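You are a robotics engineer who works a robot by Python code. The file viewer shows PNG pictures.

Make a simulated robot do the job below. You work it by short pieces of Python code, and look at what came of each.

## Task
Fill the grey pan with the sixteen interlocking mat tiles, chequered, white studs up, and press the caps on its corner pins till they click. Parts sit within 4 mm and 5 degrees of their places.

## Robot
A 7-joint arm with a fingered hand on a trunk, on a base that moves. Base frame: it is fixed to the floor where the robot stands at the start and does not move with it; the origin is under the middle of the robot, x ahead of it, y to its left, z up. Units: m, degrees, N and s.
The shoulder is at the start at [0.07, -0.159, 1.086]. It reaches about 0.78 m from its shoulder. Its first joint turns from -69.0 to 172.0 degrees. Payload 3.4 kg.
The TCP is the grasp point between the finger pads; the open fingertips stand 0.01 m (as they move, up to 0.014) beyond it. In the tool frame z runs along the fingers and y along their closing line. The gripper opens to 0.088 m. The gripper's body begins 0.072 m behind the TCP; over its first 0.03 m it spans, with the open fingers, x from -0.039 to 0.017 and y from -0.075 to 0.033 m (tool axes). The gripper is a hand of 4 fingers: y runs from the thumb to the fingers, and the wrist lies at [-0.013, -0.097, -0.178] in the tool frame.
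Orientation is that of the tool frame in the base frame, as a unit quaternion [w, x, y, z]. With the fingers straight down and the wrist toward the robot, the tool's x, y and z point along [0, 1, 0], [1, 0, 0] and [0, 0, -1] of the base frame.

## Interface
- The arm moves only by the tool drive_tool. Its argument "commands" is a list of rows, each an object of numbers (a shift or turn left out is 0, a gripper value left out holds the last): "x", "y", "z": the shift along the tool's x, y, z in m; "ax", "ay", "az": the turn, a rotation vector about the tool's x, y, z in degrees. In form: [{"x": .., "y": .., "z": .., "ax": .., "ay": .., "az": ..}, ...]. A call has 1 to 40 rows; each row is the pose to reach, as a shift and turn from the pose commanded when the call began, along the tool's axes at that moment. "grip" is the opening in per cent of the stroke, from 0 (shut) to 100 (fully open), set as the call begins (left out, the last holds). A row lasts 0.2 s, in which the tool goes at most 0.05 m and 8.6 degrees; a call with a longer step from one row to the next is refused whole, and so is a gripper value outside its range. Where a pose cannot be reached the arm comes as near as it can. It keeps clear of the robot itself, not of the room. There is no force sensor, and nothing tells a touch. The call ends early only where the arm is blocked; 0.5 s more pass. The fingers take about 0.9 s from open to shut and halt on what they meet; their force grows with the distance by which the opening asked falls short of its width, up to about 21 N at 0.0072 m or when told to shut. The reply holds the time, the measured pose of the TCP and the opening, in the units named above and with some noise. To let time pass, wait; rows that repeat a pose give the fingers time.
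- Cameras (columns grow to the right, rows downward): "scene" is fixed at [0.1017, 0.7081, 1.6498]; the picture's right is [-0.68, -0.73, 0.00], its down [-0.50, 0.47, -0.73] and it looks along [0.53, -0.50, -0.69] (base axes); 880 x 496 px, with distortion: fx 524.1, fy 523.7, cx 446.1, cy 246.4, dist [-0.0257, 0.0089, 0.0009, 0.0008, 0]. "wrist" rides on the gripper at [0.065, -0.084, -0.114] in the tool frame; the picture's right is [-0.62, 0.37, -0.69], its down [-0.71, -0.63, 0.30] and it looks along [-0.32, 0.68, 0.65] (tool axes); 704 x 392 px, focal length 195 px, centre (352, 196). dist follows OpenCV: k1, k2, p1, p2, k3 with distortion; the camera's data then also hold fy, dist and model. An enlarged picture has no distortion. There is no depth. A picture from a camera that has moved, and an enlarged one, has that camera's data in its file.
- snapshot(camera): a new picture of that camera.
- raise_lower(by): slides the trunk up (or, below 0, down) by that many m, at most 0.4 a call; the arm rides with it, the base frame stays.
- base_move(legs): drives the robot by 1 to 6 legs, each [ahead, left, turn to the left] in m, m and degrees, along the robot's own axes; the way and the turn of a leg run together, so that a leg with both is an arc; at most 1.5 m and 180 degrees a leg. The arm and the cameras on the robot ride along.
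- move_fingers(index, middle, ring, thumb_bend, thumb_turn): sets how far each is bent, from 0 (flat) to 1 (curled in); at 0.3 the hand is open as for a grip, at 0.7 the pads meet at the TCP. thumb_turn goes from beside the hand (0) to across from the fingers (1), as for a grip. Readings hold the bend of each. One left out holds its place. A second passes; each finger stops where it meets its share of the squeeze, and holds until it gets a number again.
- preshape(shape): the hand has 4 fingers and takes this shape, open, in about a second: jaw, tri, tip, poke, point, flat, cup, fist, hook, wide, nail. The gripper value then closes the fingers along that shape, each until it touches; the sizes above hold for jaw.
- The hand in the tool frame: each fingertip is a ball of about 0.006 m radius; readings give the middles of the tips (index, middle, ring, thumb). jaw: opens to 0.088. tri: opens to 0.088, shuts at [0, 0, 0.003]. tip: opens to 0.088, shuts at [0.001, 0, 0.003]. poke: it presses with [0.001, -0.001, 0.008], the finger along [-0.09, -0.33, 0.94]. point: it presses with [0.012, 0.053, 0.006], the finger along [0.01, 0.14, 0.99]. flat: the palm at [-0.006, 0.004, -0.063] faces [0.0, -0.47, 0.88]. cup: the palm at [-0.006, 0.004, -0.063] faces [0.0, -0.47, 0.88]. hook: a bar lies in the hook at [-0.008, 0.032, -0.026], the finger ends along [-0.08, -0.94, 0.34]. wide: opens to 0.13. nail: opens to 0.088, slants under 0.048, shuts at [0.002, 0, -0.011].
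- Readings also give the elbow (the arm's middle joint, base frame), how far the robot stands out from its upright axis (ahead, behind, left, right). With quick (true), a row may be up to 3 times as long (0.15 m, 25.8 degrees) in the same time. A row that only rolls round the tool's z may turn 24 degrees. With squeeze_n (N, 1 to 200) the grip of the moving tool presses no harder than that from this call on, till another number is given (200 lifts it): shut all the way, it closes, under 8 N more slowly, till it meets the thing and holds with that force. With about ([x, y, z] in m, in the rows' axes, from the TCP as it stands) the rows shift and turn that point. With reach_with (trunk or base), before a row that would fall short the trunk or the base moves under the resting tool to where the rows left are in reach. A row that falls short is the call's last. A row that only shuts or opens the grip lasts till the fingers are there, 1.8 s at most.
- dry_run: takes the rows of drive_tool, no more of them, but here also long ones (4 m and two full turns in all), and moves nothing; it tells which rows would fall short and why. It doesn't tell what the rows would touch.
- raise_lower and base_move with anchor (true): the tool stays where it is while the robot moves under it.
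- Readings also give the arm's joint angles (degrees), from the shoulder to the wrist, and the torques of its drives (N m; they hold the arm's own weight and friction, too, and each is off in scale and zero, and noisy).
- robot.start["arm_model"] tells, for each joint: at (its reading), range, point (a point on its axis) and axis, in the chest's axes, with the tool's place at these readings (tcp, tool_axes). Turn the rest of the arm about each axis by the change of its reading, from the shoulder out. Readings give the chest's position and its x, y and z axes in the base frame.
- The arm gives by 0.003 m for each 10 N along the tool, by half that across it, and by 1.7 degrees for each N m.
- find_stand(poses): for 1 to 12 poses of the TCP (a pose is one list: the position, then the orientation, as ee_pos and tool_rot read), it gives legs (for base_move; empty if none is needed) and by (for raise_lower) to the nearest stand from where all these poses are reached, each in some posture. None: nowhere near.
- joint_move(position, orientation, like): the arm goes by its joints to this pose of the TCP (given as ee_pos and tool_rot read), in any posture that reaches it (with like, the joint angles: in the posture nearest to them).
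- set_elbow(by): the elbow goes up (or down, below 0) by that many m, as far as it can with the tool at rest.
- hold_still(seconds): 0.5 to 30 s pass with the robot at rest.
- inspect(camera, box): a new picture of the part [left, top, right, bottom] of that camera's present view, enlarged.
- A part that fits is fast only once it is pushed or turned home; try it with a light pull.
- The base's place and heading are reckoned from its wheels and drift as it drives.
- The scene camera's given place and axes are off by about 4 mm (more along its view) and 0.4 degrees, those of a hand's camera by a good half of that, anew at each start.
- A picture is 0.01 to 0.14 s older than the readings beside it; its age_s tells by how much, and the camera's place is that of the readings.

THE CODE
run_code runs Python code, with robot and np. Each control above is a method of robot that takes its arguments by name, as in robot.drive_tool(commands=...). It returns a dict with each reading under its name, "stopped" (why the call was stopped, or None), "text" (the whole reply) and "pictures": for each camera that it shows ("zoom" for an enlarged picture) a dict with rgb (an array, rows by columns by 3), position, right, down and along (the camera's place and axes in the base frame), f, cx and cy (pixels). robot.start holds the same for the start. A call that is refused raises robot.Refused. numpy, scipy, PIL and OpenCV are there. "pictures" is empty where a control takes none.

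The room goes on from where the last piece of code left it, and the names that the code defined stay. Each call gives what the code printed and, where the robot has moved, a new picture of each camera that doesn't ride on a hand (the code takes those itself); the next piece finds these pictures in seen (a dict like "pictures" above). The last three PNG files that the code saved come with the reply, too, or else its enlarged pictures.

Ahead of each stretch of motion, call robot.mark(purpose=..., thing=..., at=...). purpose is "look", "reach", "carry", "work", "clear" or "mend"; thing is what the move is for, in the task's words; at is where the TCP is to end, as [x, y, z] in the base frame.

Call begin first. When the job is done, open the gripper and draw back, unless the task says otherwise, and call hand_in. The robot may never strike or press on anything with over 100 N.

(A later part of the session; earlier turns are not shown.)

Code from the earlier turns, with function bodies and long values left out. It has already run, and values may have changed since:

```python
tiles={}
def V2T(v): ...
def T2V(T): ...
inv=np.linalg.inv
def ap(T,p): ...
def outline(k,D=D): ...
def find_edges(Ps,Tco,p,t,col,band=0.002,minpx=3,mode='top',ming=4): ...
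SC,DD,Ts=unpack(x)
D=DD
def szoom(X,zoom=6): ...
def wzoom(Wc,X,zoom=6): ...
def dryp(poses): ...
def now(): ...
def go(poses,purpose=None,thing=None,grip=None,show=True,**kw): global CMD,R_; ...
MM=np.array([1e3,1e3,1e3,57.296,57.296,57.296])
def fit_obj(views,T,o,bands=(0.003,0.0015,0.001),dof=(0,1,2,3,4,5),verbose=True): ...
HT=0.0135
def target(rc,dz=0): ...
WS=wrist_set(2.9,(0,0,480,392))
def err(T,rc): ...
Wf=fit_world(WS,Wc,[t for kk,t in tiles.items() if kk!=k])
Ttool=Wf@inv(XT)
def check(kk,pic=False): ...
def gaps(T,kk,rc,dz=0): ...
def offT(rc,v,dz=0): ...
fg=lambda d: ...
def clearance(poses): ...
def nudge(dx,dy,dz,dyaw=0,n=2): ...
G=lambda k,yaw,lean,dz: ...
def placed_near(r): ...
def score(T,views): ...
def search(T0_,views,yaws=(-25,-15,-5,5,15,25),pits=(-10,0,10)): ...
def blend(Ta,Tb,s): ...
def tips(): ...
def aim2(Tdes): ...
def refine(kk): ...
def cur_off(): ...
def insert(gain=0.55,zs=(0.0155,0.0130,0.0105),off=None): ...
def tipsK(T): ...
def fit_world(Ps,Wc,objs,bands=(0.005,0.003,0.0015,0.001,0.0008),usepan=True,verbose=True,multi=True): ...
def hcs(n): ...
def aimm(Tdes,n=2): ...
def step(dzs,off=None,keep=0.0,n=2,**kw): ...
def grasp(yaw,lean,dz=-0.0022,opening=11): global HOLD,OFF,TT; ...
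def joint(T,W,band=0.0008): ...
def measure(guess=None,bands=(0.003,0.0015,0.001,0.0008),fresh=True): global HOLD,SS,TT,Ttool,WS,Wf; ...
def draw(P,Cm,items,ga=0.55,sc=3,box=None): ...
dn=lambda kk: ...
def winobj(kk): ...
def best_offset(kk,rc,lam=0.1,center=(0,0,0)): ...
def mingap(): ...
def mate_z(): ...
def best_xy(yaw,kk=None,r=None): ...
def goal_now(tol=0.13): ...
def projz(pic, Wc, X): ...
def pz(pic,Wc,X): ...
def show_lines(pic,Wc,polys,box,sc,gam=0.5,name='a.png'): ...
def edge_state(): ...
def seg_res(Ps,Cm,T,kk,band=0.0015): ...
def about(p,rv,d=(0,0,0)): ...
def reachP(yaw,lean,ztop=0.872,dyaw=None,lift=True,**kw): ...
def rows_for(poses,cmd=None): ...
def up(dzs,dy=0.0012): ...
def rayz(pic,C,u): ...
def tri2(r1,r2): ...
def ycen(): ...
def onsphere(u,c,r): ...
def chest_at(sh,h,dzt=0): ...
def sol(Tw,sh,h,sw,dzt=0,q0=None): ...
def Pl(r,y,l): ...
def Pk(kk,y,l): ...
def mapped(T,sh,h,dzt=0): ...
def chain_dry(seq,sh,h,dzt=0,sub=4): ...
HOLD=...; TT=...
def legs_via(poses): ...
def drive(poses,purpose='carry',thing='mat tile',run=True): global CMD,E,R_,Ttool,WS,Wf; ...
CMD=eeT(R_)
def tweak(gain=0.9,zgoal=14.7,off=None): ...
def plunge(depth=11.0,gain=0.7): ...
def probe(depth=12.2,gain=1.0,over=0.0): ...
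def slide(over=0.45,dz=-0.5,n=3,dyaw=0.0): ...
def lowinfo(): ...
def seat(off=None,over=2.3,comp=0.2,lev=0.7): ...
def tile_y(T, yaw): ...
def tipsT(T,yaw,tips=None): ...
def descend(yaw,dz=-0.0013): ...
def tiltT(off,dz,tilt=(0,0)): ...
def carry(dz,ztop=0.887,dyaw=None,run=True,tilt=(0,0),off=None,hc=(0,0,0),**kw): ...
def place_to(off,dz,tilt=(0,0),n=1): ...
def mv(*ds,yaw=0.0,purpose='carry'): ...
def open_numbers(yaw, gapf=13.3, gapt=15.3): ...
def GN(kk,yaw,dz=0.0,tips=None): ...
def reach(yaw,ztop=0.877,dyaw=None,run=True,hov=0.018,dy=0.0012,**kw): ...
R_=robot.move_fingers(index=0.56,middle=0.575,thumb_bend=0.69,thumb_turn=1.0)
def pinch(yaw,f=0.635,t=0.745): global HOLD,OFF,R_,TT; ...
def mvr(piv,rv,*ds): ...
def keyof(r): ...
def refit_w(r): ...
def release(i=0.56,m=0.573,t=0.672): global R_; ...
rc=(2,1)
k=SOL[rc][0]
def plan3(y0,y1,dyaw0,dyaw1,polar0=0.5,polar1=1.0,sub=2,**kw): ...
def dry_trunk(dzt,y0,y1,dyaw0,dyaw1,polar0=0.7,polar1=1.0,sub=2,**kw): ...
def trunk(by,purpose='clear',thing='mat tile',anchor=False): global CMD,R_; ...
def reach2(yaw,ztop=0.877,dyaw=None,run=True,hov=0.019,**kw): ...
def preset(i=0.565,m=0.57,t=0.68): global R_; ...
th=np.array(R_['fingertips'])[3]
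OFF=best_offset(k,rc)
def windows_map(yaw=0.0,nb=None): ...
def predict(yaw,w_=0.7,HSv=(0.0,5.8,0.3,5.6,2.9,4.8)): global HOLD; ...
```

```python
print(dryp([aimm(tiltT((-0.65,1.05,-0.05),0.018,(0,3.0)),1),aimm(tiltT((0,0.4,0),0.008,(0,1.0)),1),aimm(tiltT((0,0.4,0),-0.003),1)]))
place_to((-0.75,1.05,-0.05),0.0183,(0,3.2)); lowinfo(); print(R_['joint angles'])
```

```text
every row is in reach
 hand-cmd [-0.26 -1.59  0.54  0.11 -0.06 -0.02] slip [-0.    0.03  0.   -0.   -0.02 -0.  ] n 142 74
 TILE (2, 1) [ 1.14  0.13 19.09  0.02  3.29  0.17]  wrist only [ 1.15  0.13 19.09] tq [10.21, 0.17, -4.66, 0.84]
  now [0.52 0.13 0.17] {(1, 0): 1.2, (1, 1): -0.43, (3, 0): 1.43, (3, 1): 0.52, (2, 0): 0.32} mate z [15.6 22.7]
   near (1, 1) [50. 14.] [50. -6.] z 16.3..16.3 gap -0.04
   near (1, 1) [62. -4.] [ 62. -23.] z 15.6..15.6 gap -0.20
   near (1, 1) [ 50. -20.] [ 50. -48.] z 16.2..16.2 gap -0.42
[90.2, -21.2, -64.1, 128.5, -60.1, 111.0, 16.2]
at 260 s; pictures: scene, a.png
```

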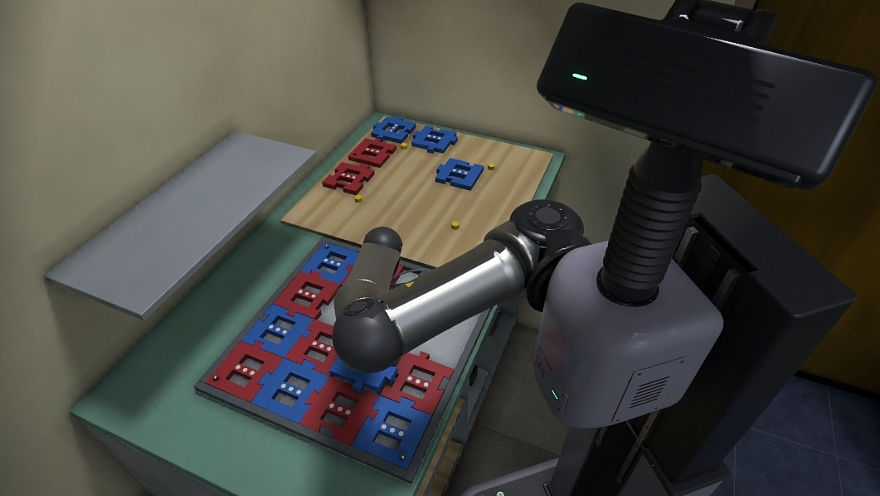

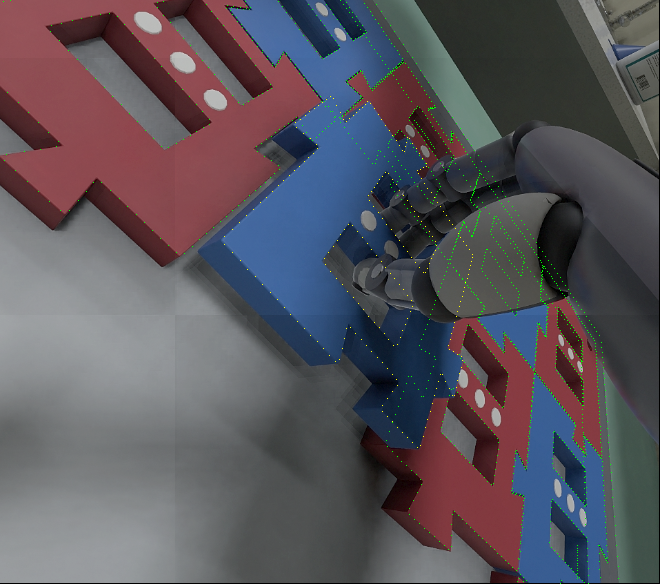

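```python
mv((-1.1,0.85,-0.8),(-1.1,0.85,-2.2),(-1.1,0.85,-4.2))
```

```text
hand-cmd [ 0.15 -1.42  1.16  0.06 -0.03 -0.08] slip [ 0.17 -0.03  0.    0.35  2.22 -0.19] n 154 143
 TILE (2, 1) [-0.54  1.21 14.3  -0.29  1.1   0.05]  wrist only [-0.46  1.25 14.29] tq [10.34, -0.15, -4.42, 0.9]
  now [-0.75  1.16  0.05] {(1, 0): 1.42, (1, 1): 0.38, (3, 0): 0.22, (3, 1): -0.42, (2, 0): -0.38} mate z [13.1 15.5]
   near (3, 1) [-50. -49.] [-50.   2.] z 15.5..15.3 gap -0.25
   near (3, 1) [-62.   1.] [-50.  49.] z 15.5..15.0 gap -0.41
   near (3, 1) [-50. -49.] [-50. -49.] z 15.5..15.5 gap -0.11
   near (2, 0) [-21.  52.] [-5. 63.] z 14.4..14.1 gap -0.38
   near (2, 0) [-6. 51.] [49. 51.] z 14.2..13.1 gap 0.08
at 261 s; pictures: scene, a.png
```

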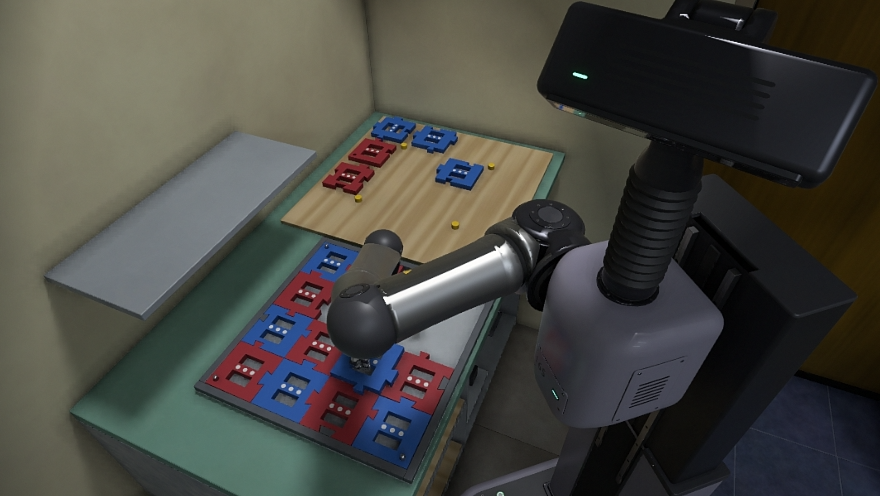

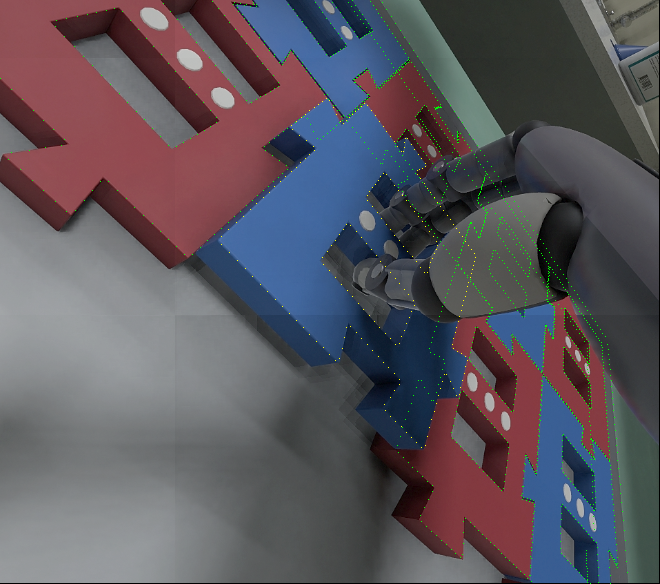

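```python
mv((0.2,-0.3,0.2),(0.35,-0.55,0.2),(0.5,-0.8,0.2))
```

```text
hand-cmd [ 0.65 -0.74  1.71  0.11 -0.04 -0.01] slip [ 0.05  0.01 -0.02 -0.    0.3   0.04] n 154 185
 TILE (2, 1) [-0.62  1.11 13.99 -0.33  0.79  0.03]  wrist only [-0.54  1.14 13.98] tq [10.11, -0.08, -4.33, 0.71]
  now [-0.76  1.05  0.03] {(1, 0): 1.42, (1, 1): 0.51, (3, 0): 0.31, (3, 1): -0.37, (2, 0): -0.4} mate z [13. 15.]
   near (3, 1) [-50. -49.] [-50.   3.] z 15.0..14.7 gap -0.26
   near (3, 1) [-62.   0.] [-50.  50.] z 14.8..14.4 gap -0.37
   near (3, 1) [-50. -49.] [-50. -49.] z 15.0..15.0 gap -0.14
   near (2, 0) [-21.  52.] [-24.  63.] z 14.0..14.0 gap -0.39
at 263 s; pictures: scene, a.png
```

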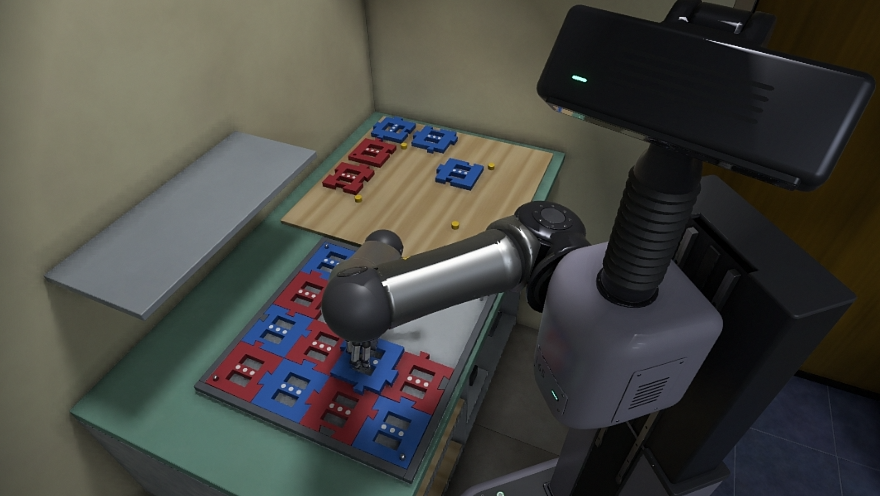

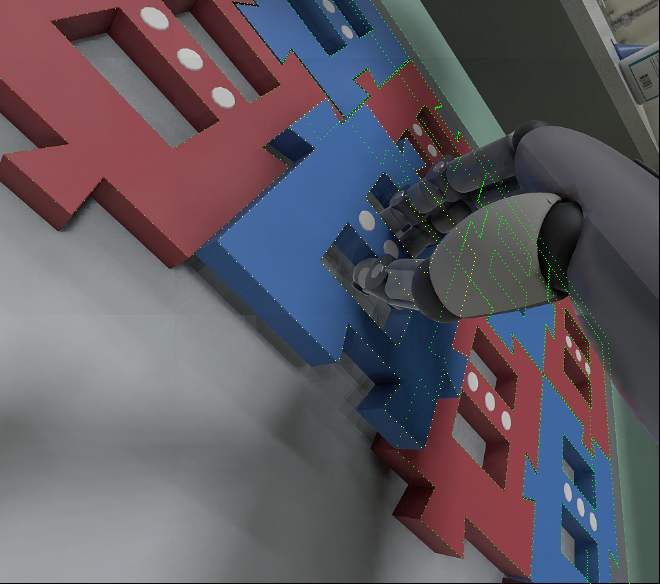

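```python
for r in ((1,1),(2,0),(3,1)): refit_w(r)
def joint_view(r,dxy,sz=130,sc=2.8):
    Xj=target(rc)[:3,3]+[dxy[0]*1e-3,dxy[1]*1e-3,0]; ob=ap(tiles[keyof(r)]['T'],outline(keyof(r),D)); orr=ap(TT,outline(k,D)-[0,0,HT])
    for pic,C,nm in ((wzoom(Wf,Xj,6),Wf,'a.png'),(szoom(Xj,6),SC,'b.png')):
        u=pz(pic,C,Xj[None])[0].astype(int); h_,w_=pic['rgb'].shape[:2]
        show_lines(pic,C,[(ob,(0,255,0)),(orr,(255,255,0)),(ap(TT,outline(k,D)),(255,255,255))],(max(0,u[0]-sz),max(0,u[1]-sz),min(w_,u[0]+sz),min(h_,u[1]+sz)),sc,gam=0.45,name=nm)
joint_view((1,1),(56,-14))
```

```text
(1, 1) stored [-0.4   0.77 -0.36] wrist [-0.18  0.85 -0.36] 184
(2, 0) stored [ 0.42  0.58 -0.01] wrist [ 0.42  1.01 -0.01] 115
(3, 1) stored [ 0.16  0.   -0.11] wrist [ 0.1  -0.03 -0.12] 241
at 263 s; pictures: a.png, b.png
```

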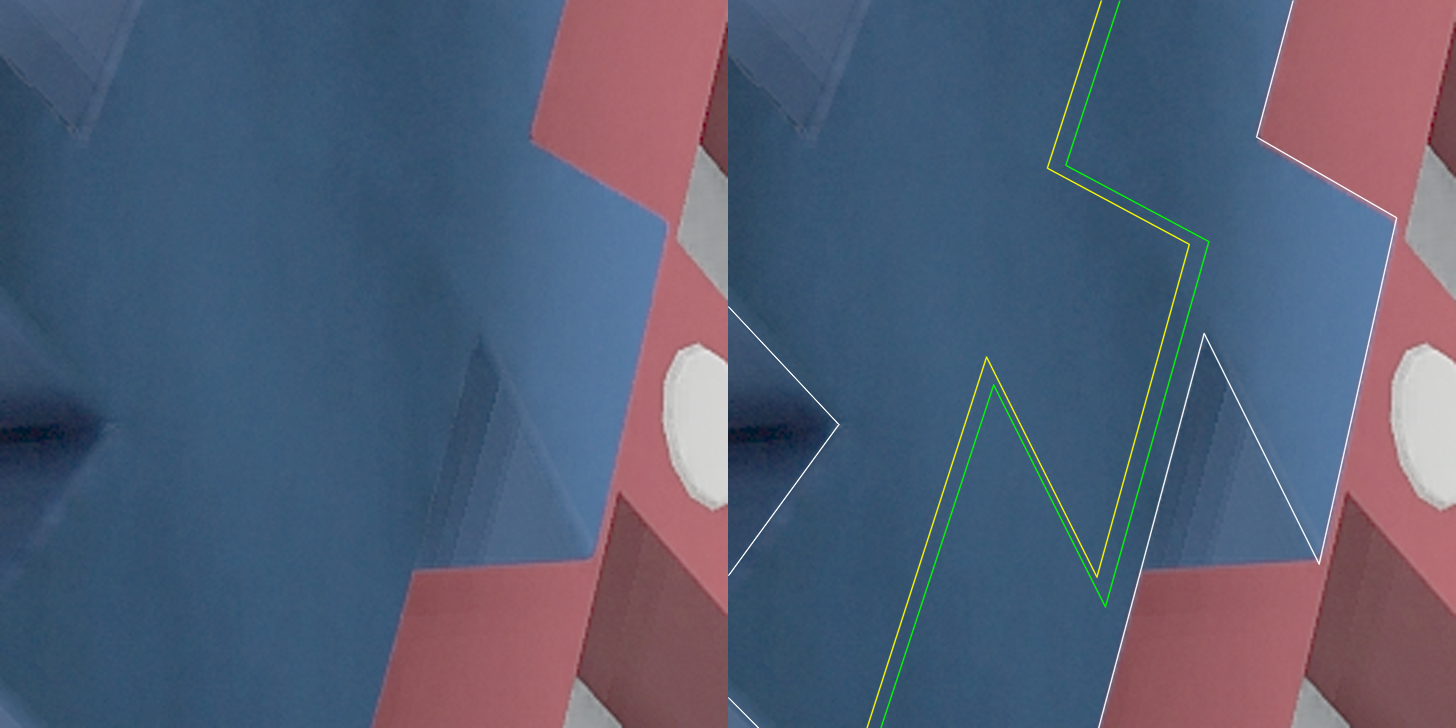

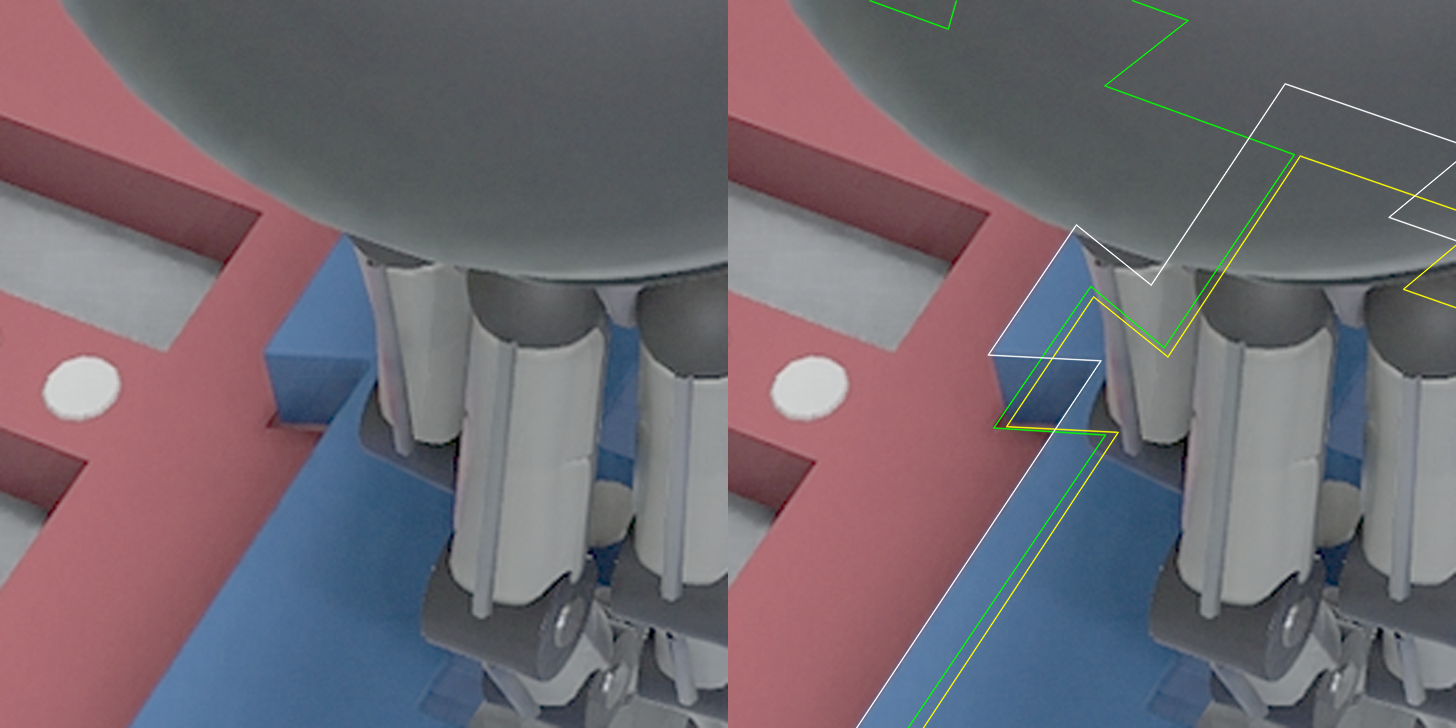

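```python
mv((0.35,0.15,0.2),(0.65,0.3,0.3),(0.9,0.35,0.3))
```

```text
hand-cmd [ 0.27 -1.42  0.91  0.09 -0.01 -0.02] slip [-0.13  0.04 -0.02 -0.24 -1.02  0.1 ] n 155 183
 TILE (2, 1) [ 0.82  0.68 15.   -0.07  1.84  0.13]  wrist only [ 0.82  0.69 15.  ] tq [10.34, -0.23, -4.19, -0.22]
  now [0.47 0.67 0.13] {(1, 0): 0.69, (1, 1): -0.31, (3, 0): 0.92, (3, 1): -0.01, (2, 0): 0.49} mate z [13. 17.]
   near (1, 1) [50. 24.] [50. -6.] z 13.4..13.4 gap -0.11
   near (1, 1) [62. -4.] [ 62. -23.] z 13.0..13.1 gap -0.28
   near (1, 1) [ 50. -20.] [ 50. -48.] z 13.4..13.5 gap -0.48
   near (3, 1) [-61.  29.] [-50.  25.] z 16.9..16.6 gap -0.01
at 264 s; pictures: scene, a.png
```

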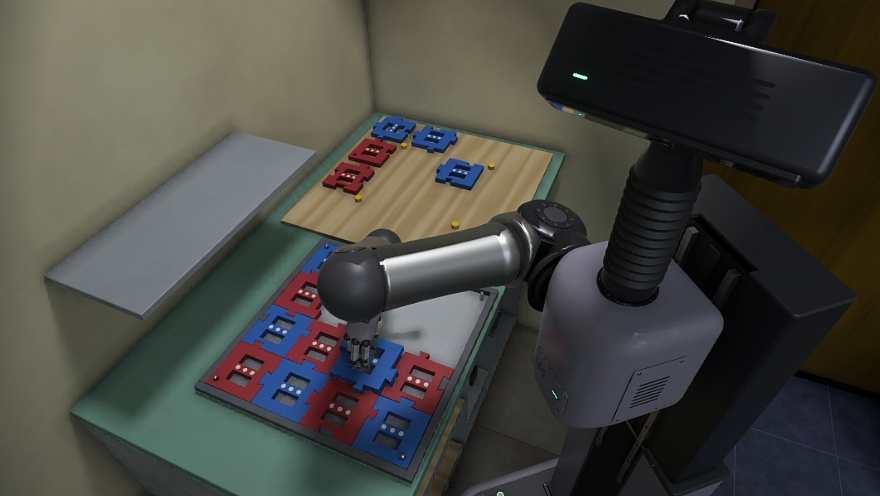

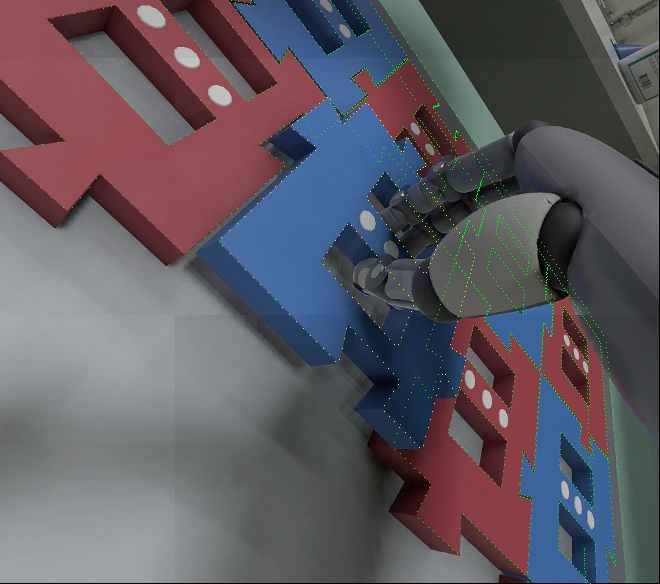

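```python
def refit_j(r,store=False):
    kk=keyof(r); t=tiles[kk]; S=[szoom(t['T'][:3,3],6)]
    Tw_=fit_obj([(WS,Wf)],t['T'],t,bands=(0.0015,0.001,0.0007),dof=(0,1,5),verbose=False); Ts_=fit_obj([(S,SC)],t['T'],t,bands=(0.0015,0.001,0.0007),dof=(0,1,5),verbose=False)
    Tj=fit_obj([(WS,Wf),(S,SC)],Ts_,t,bands=(0.001,0.0007),dof=(0,1,2,3,4,5),verbose=False)
    n=len(find_edges(S,inv(SC)@Ts_,t['p'],t['t'],t['col'],0.0006)[0]); print(r,'stored',err(t['T'],r)[[0,1,5]],'wrist',err(Tw_,r)[[0,1,5]],'scene',err(Ts_,r)[[0,1,5]],n,'both',err(Tj,r))
    if store and n>100: t['T']=Ts_
for r in ((1,1),(2,0),(3,1),(1,0)): refit_j(r)
joint_view((1,1),(56,-14))
```

```text
(1, 1) stored [-0.4   0.77 -0.36] wrist [-0.21  0.84 -0.39] scene [-0.37  0.76 -0.36] 197 both [-0.41  0.81  0.09  0.05 -0.04 -0.34]
(2, 0) stored [ 0.42  0.58 -0.01] wrist [0.39 0.99 0.  ] scene [ 0.42  0.58 -0.02] 246 both [ 0.39  0.66  0.21  0.02 -0.23  0.05]
(3, 1) stored [ 0.16  0.   -0.11] wrist [ 0.15 -0.02 -0.12] scene [ 0.14 -0.01 -0.13] 248 both [ 0.14 -0.01 -0.02  0.01  0.02 -0.13]
(1, 0) stored [-0.1   0.64 -0.07] wrist [ 0.05  0.48 -0.09] scene [-0.09  0.59  0.06] 245 both [-0.17  0.67  0.18  0.32  0.1   0.04]
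at 264 s; pictures: a.png, b.png
```

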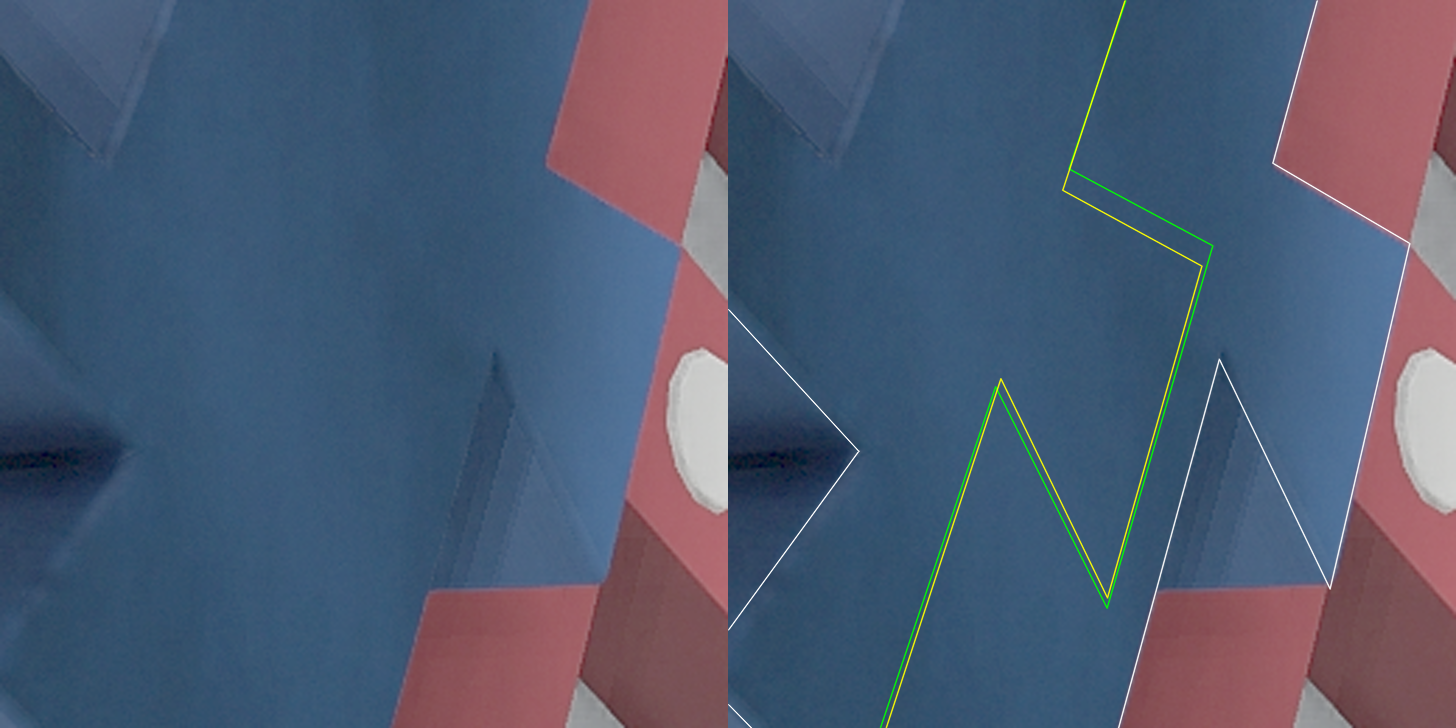

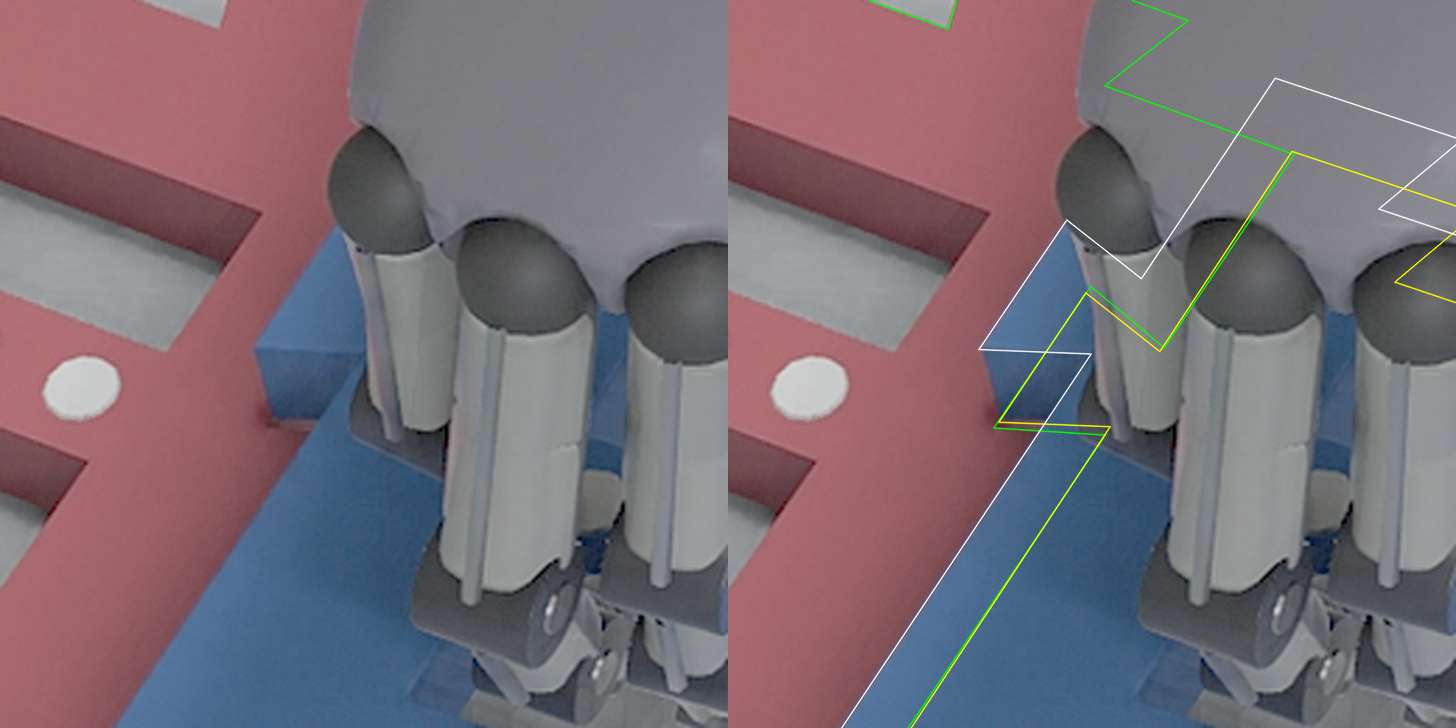

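```python
mv((-0.3,0.35,0),(-0.55,0.65,-0.1),(-0.8,0.85,-0.3)); print(R_['joint angles'])
```

```text
hand-cmd [-0.29 -1.6   0.8   0.1   0.01 -0.04] slip [-0.02  0.02 -0.   -0.12 -0.65 -0.08] n 149 181
 TILE (2, 1) [ 0.6   1.36 14.8   0.03  2.51  0.07]  wrist only [ 0.62  1.34 14.82] tq [10.38, -0.41, -3.84, -0.43]
  now [0.13 1.36 0.07] {(1, 0): 0.64, (1, 1): -0.03, (3, 0): 0.22, (3, 1): -0.62, (2, 0): -0.15} mate z [12.1 17.5]
   near (1, 1) [ 50. -25.] [ 50. -48.] z 12.6..12.6 gap -0.03
   near (3, 1) [-62.  30.] [-51.  26.] z 17.5..17.0 gap -0.61
   near (2, 0) [-49.  51.] [-21.  51.] z 17.0..15.7 gap -0.05
   near (2, 0) [-24.  63.] [-5. 63.] z 15.9..15.0 gap -0.10
   near (2, 0) [-7. 51.] [50. 51.] z 15.1..12.7 gap -0.15
[107.2, -10.0, -49.6, 128.0, -71.5, 92.8, 8.0]
at 265 s; pictures: scene, a.png
```

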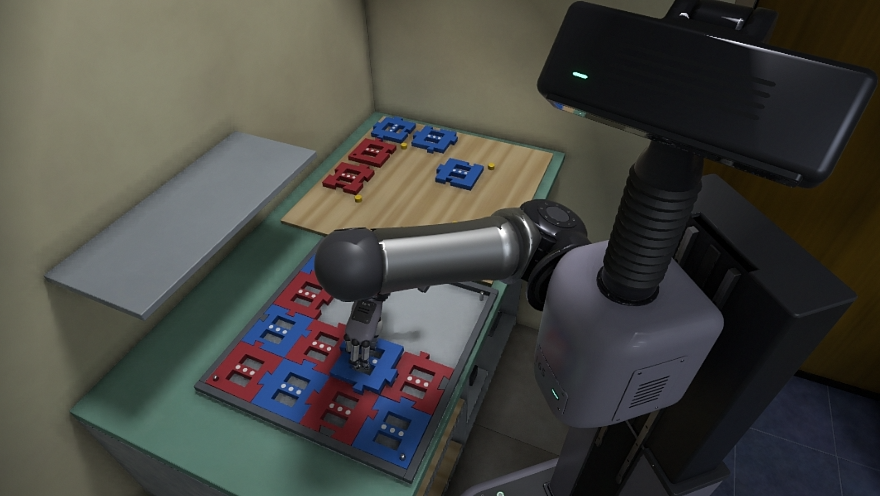

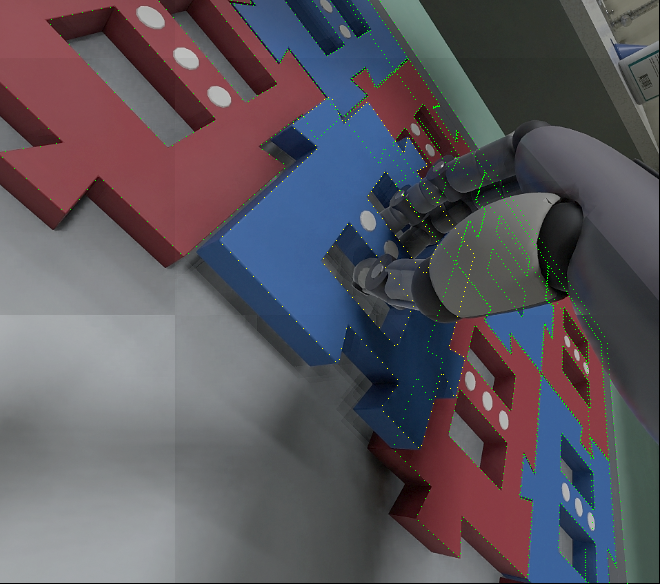

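```python
mv((0.1,-0.3,-1.0),(0.4,-0.85,-1.7),(0.45,-0.95,-3.2),(0.45,-0.95,-5.4))
```

```text
hand-cmd [ 0.56 -1.63 -1.19  0.05 -0.02 -0.07] slip [ 0.33  0.08  0.22 -1.67  2.02  0.46] n 157 184
 TILE (2, 1) [-0.16  0.02 11.59  1.77  0.46  0.52]  wrist only [-0.09  0.08 11.55] tq [8.97, -0.12, -4.3, -0.27]
  now [-0.25  0.35  0.52] {(1, 0): 1.37, (1, 1): -0.17, (3, 0): 1.36, (3, 1): -0.06, (2, 0): -0.62} mate z [ 9.7 13.7]
   near (1, 1) [ 50. -28.] [ 50. -48.] z 10.3..9.7 gap -0.17
   near (3, 1) [-62.   9.] [-62.  28.] z 12.4..13.0 gap -0.06
   near (3, 1) [-50.  26.] [-50.  50.] z 12.8..13.5 gap -0.25
   near (2, 0) [-21.  51.] [-24.  62.] z 13.3..13.7 gap -0.62
at 266 s; pictures: scene, a.png
```

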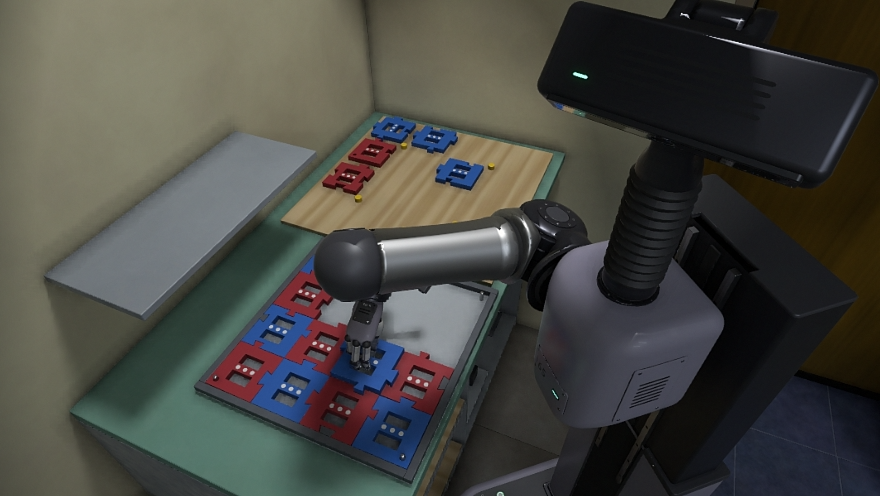

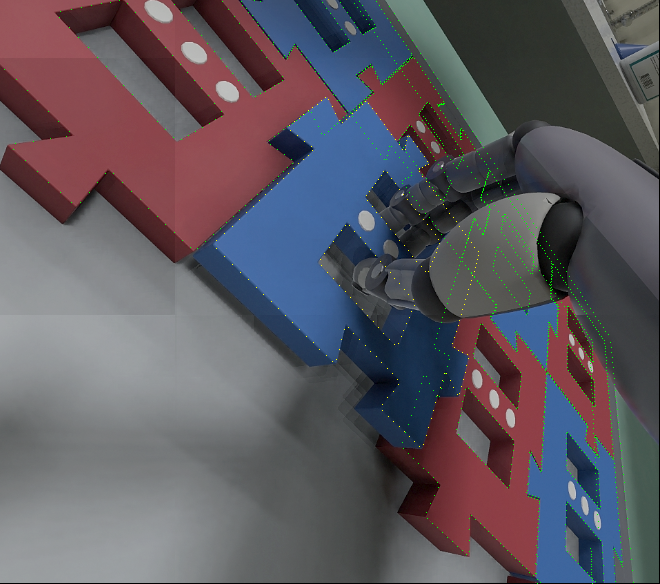

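```python
mv((0.4,0.1,1.0),(0.8,0.3,1.2),(1.1,0.4,0.8),(1.1,0.4,-0.5),yaw=-0.8)
```

```text
hand-cmd [ 0.86 -1.33 -0.71  0.11 -0.09 -0.07] slip [-0.22  0.13 -0.07  2.79 -2.62  0.55] n 150 180
 TILE (2, 1) [ 0.85  0.63 10.55 -1.07  2.99  0.32]  wrist only [ 0.9   0.69 10.53] tq [9.7, -1.07, -3.48, -1.01]
  now [0.29 0.43 0.32] {(1, 0): 1.1, (1, 1): -0.38, (3, 0): 1.21, (3, 1): 0.37, (2, 0): -0.01} mate z [ 7.1 14.1]
   near (1, 1) [50. -6.] [50. -6.] z 8.1..8.1 gap 0.15
   near (1, 1) [62. -6.] [ 62. -23.] z 7.5..7.8 gap -0.07
   near (1, 1) [ 50. -20.] [ 50. -48.] z 8.4..8.9 gap -0.38
   near (2, 0) [-20.  51.] [-24.  62.] z 10.7..10.7 gap -0.01
at 267 s; pictures: scene, a.png
```

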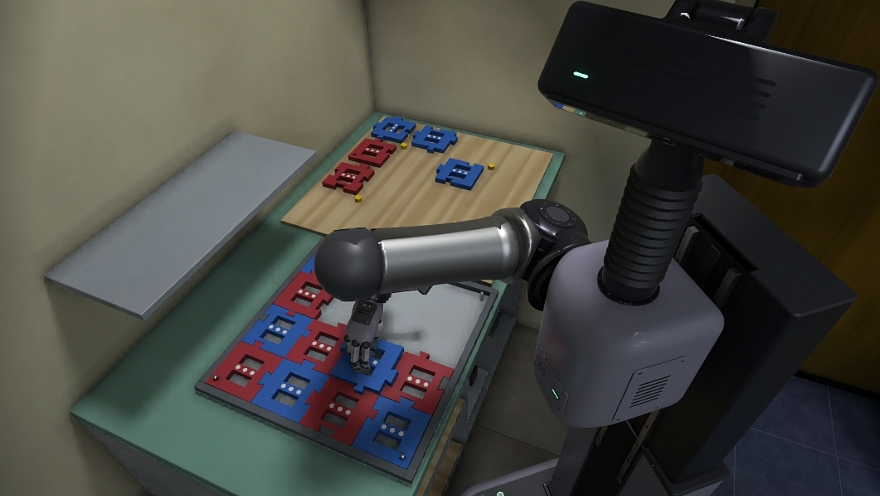

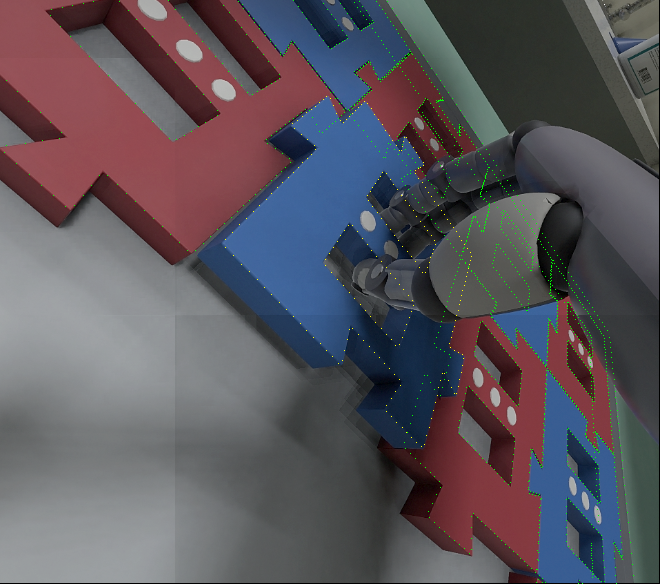

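```python
pb=ap(TT,[0,0,-HT*0.8])
go([about(pb,rv,d)@now() for rv,d in (((0,-0.2,-0.45),(0,0.15,0.2)),((0.1,-1.2,-0.55),(0,0.2,-0.5)),((0.2,-2.2,-0.55),(-0.1,0.2,-2.0)))],'carry','mat tile',show=False); measure(); print('  now',cur_off().round(2),fg(gaps(TT,k,rc,-HT)),'mate z',np.round(mate_z(),1)); lowinfo()
```

```text
hand-cmd [ 0.53 -1.45 -0.45  0.2   0.02 -0.09] slip [-0.17  0.08  0.26  0.12 -2.77  0.54] n 159 182
 TILE (2, 1) [ 0.86  0.64  8.56 -1.07  3.66  0.3 ]  wrist only [0.95 0.62 8.57] tq [9.25, -0.76, -3.02, -0.64]
  now [0.18 0.43 0.3 ] {(1, 0): 1.23, (1, 1): -0.2, (3, 0): 1.17, (3, 1): 0.27, (2, 0): -0.11} mate z [ 4.5 12.7]
   near (1, 1) [ 62. -21.] [ 62. -23.] z 5.0..5.1 gap 0.12
   near (1, 1) [ 50. -21.] [ 50. -48.] z 5.8..6.3 gap -0.19
   near (2, 0) [-20.  51.] [-24.  62.] z 8.9..9.0 gap -0.11
at 268 s; pictures: scene, a.png
```

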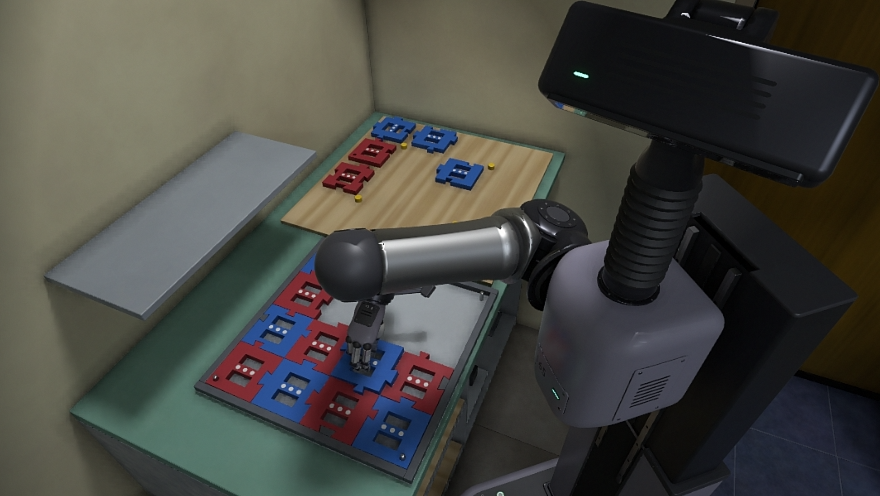

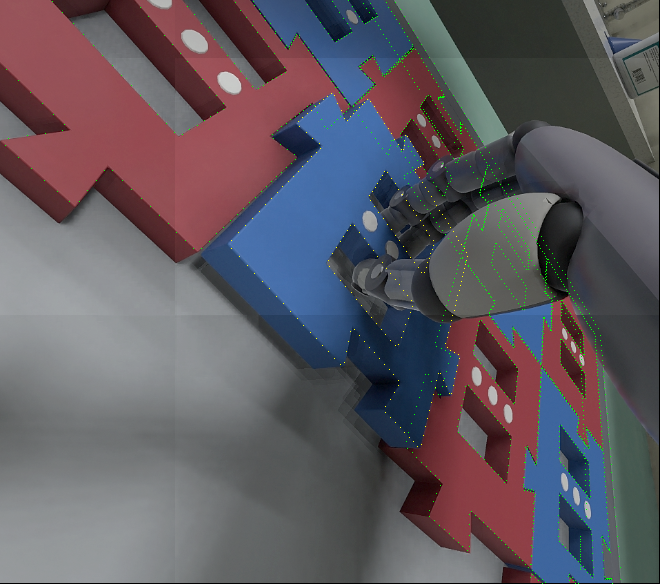

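```python
for r in ((1,1),(2,0),(3,1)): refit_j(r)
Xj=target(rc)[:3,3]+[-0.054,-0.012,0]; ob=ap(tiles[keyof((3,1))]['T'],outline(keyof((3,1)),D)); orr=ap(TT,outline(k,D)-[0,0,HT])
w=wzoom(Wf,Xj,4.5); show_lines(w,Wf,[(ob,(0,255,0)),(orr,(255,255,0))],(120,0,600,392),1.8,gam=0.45,name='a.png')
s=szoom(target(rc)[:3,3],6); show_lines(s,SC,[(ob,(0,255,0)),(orr,(255,255,0))],(330,130,700,420),2.3,gam=0.5,name='b.png')
```

```text
(1, 1) stored [-0.4   0.77 -0.36] wrist [0.08 0.71 0.1 ] scene [-0.1   0.6   0.06] 203 both [-0.15  0.66  0.11  0.02 -0.04  0.09]
(2, 0) stored [ 0.42  0.58 -0.01] wrist [ 0.3   0.93 -0.01] scene [ 0.4   0.57 -0.03] 248 both [ 0.37  0.63  0.16  0.03 -0.2   0.03]
(3, 1) stored [ 0.16  0.   -0.11] wrist [ 0.13  0.01 -0.  ] scene [ 0.2   0.09 -0.04] 248 both [ 0.16  0.06 -0.06  0.04  0.04 -0.02]
at 268 s; pictures: a.png, b.png
```

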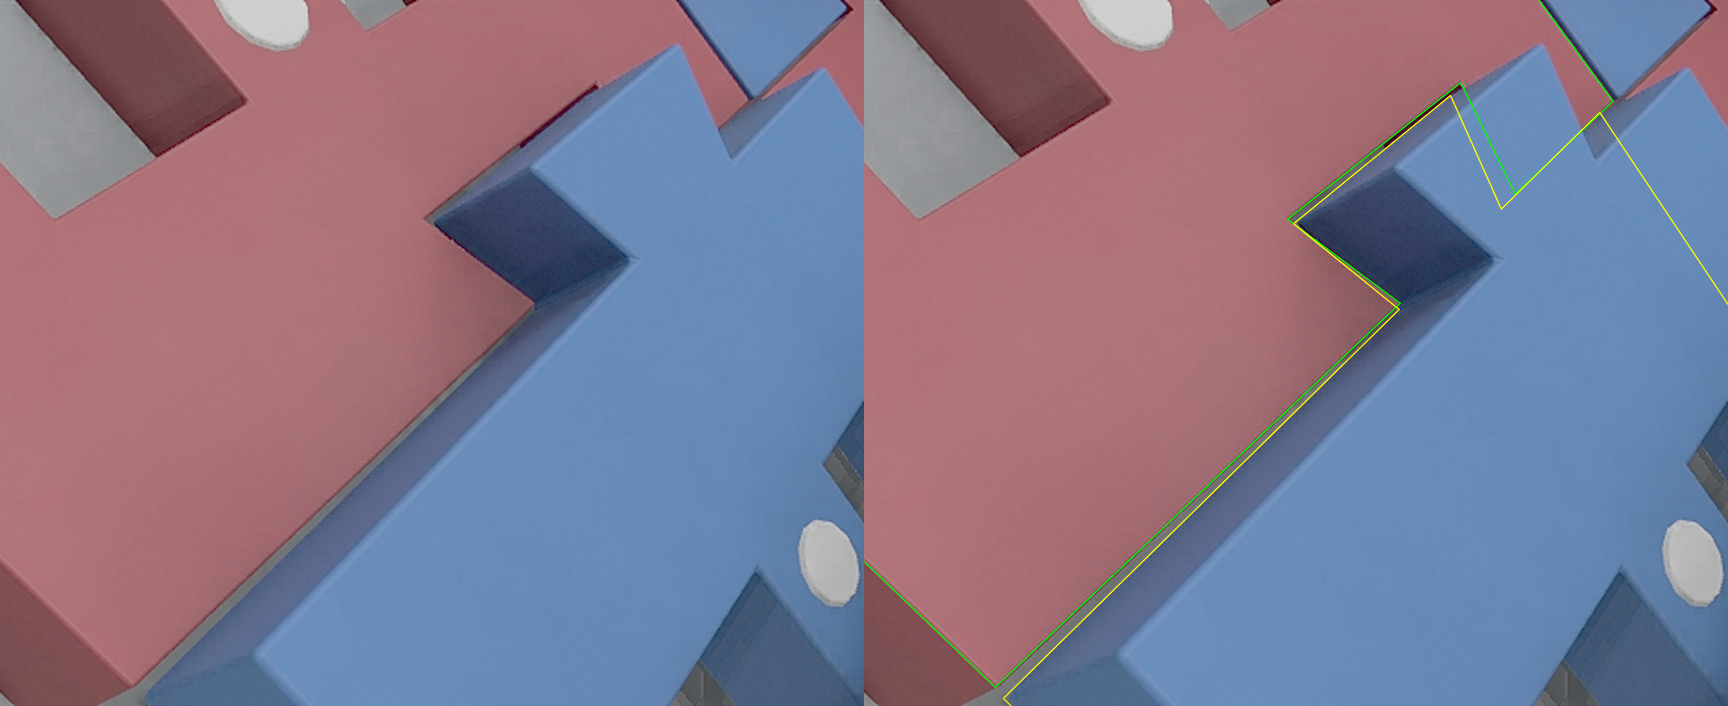

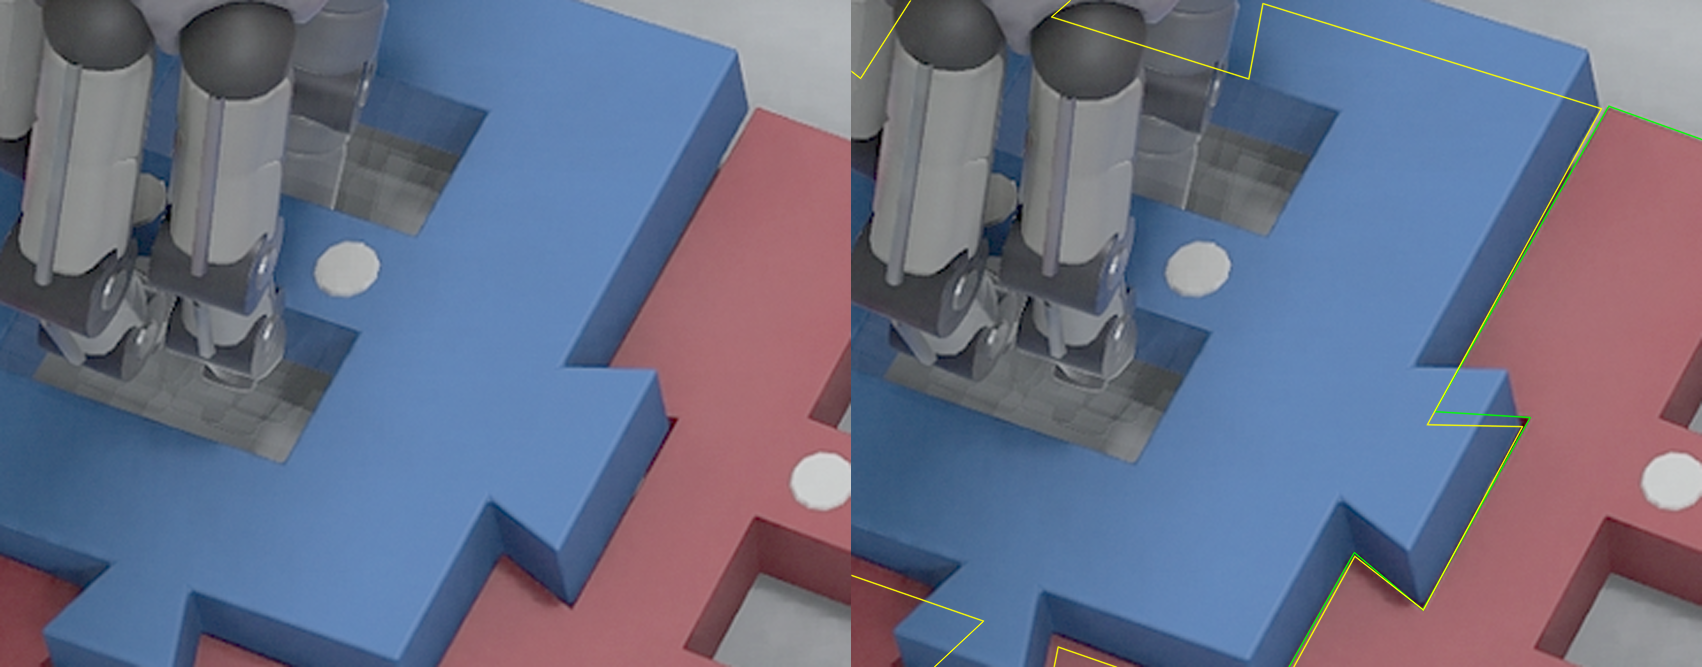

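```python
mv((-0.2,0,-3.0),(-0.3,-0.1,-6.0),(-0.2,-0.1,-9.0),(0.1,-0.1,-11.0),yaw=0.3); print(tipsT(TT,90),R_['bend'],R_['joint torques'])
```

```text
hand-cmd [ 0.93 -1.34 -2.32  0.08 -0.11  0.12] slip [ 0.11  0.09  0.45 -0.98  3.47 -0.1 ] n 163 182
 TILE (2, 1) [ 0.38  0.33 -0.13  0.05  0.1   0.29]  wrist only [ 0.42  0.4  -0.18] tq [7.95, -0.32, -2.85, -0.42]
  now [0.36 0.34 0.29] {(1, 0): 0.92, (1, 1): -0.5, (3, 0): 1.27, (3, 1): 0.46, (2, 0): 0.21} mate z [-0.3  0. ]
   near (1, 1) [50. 18.] [50. -6.] z -0.2..-0.2 gap -0.13
   near (1, 1) [62. -4.] [ 62. -23.] z -0.2..-0.3 gap -0.35
   near (1, 1) [ 50. -20.] [ 50. -48.] z -0.2..-0.3 gap -0.60
[[6.2, 10.3, 3.9], [-8.5, 11.8, 4.2], [-0.3, -13.8, 4.7]] [0.6, 0.61, 0.96, 0.7, 1.0] [7.95, -0.32, -2.85, -0.42, 0.4, 0.09, -0.06]
at 269 s; pictures: scene, a.png
```

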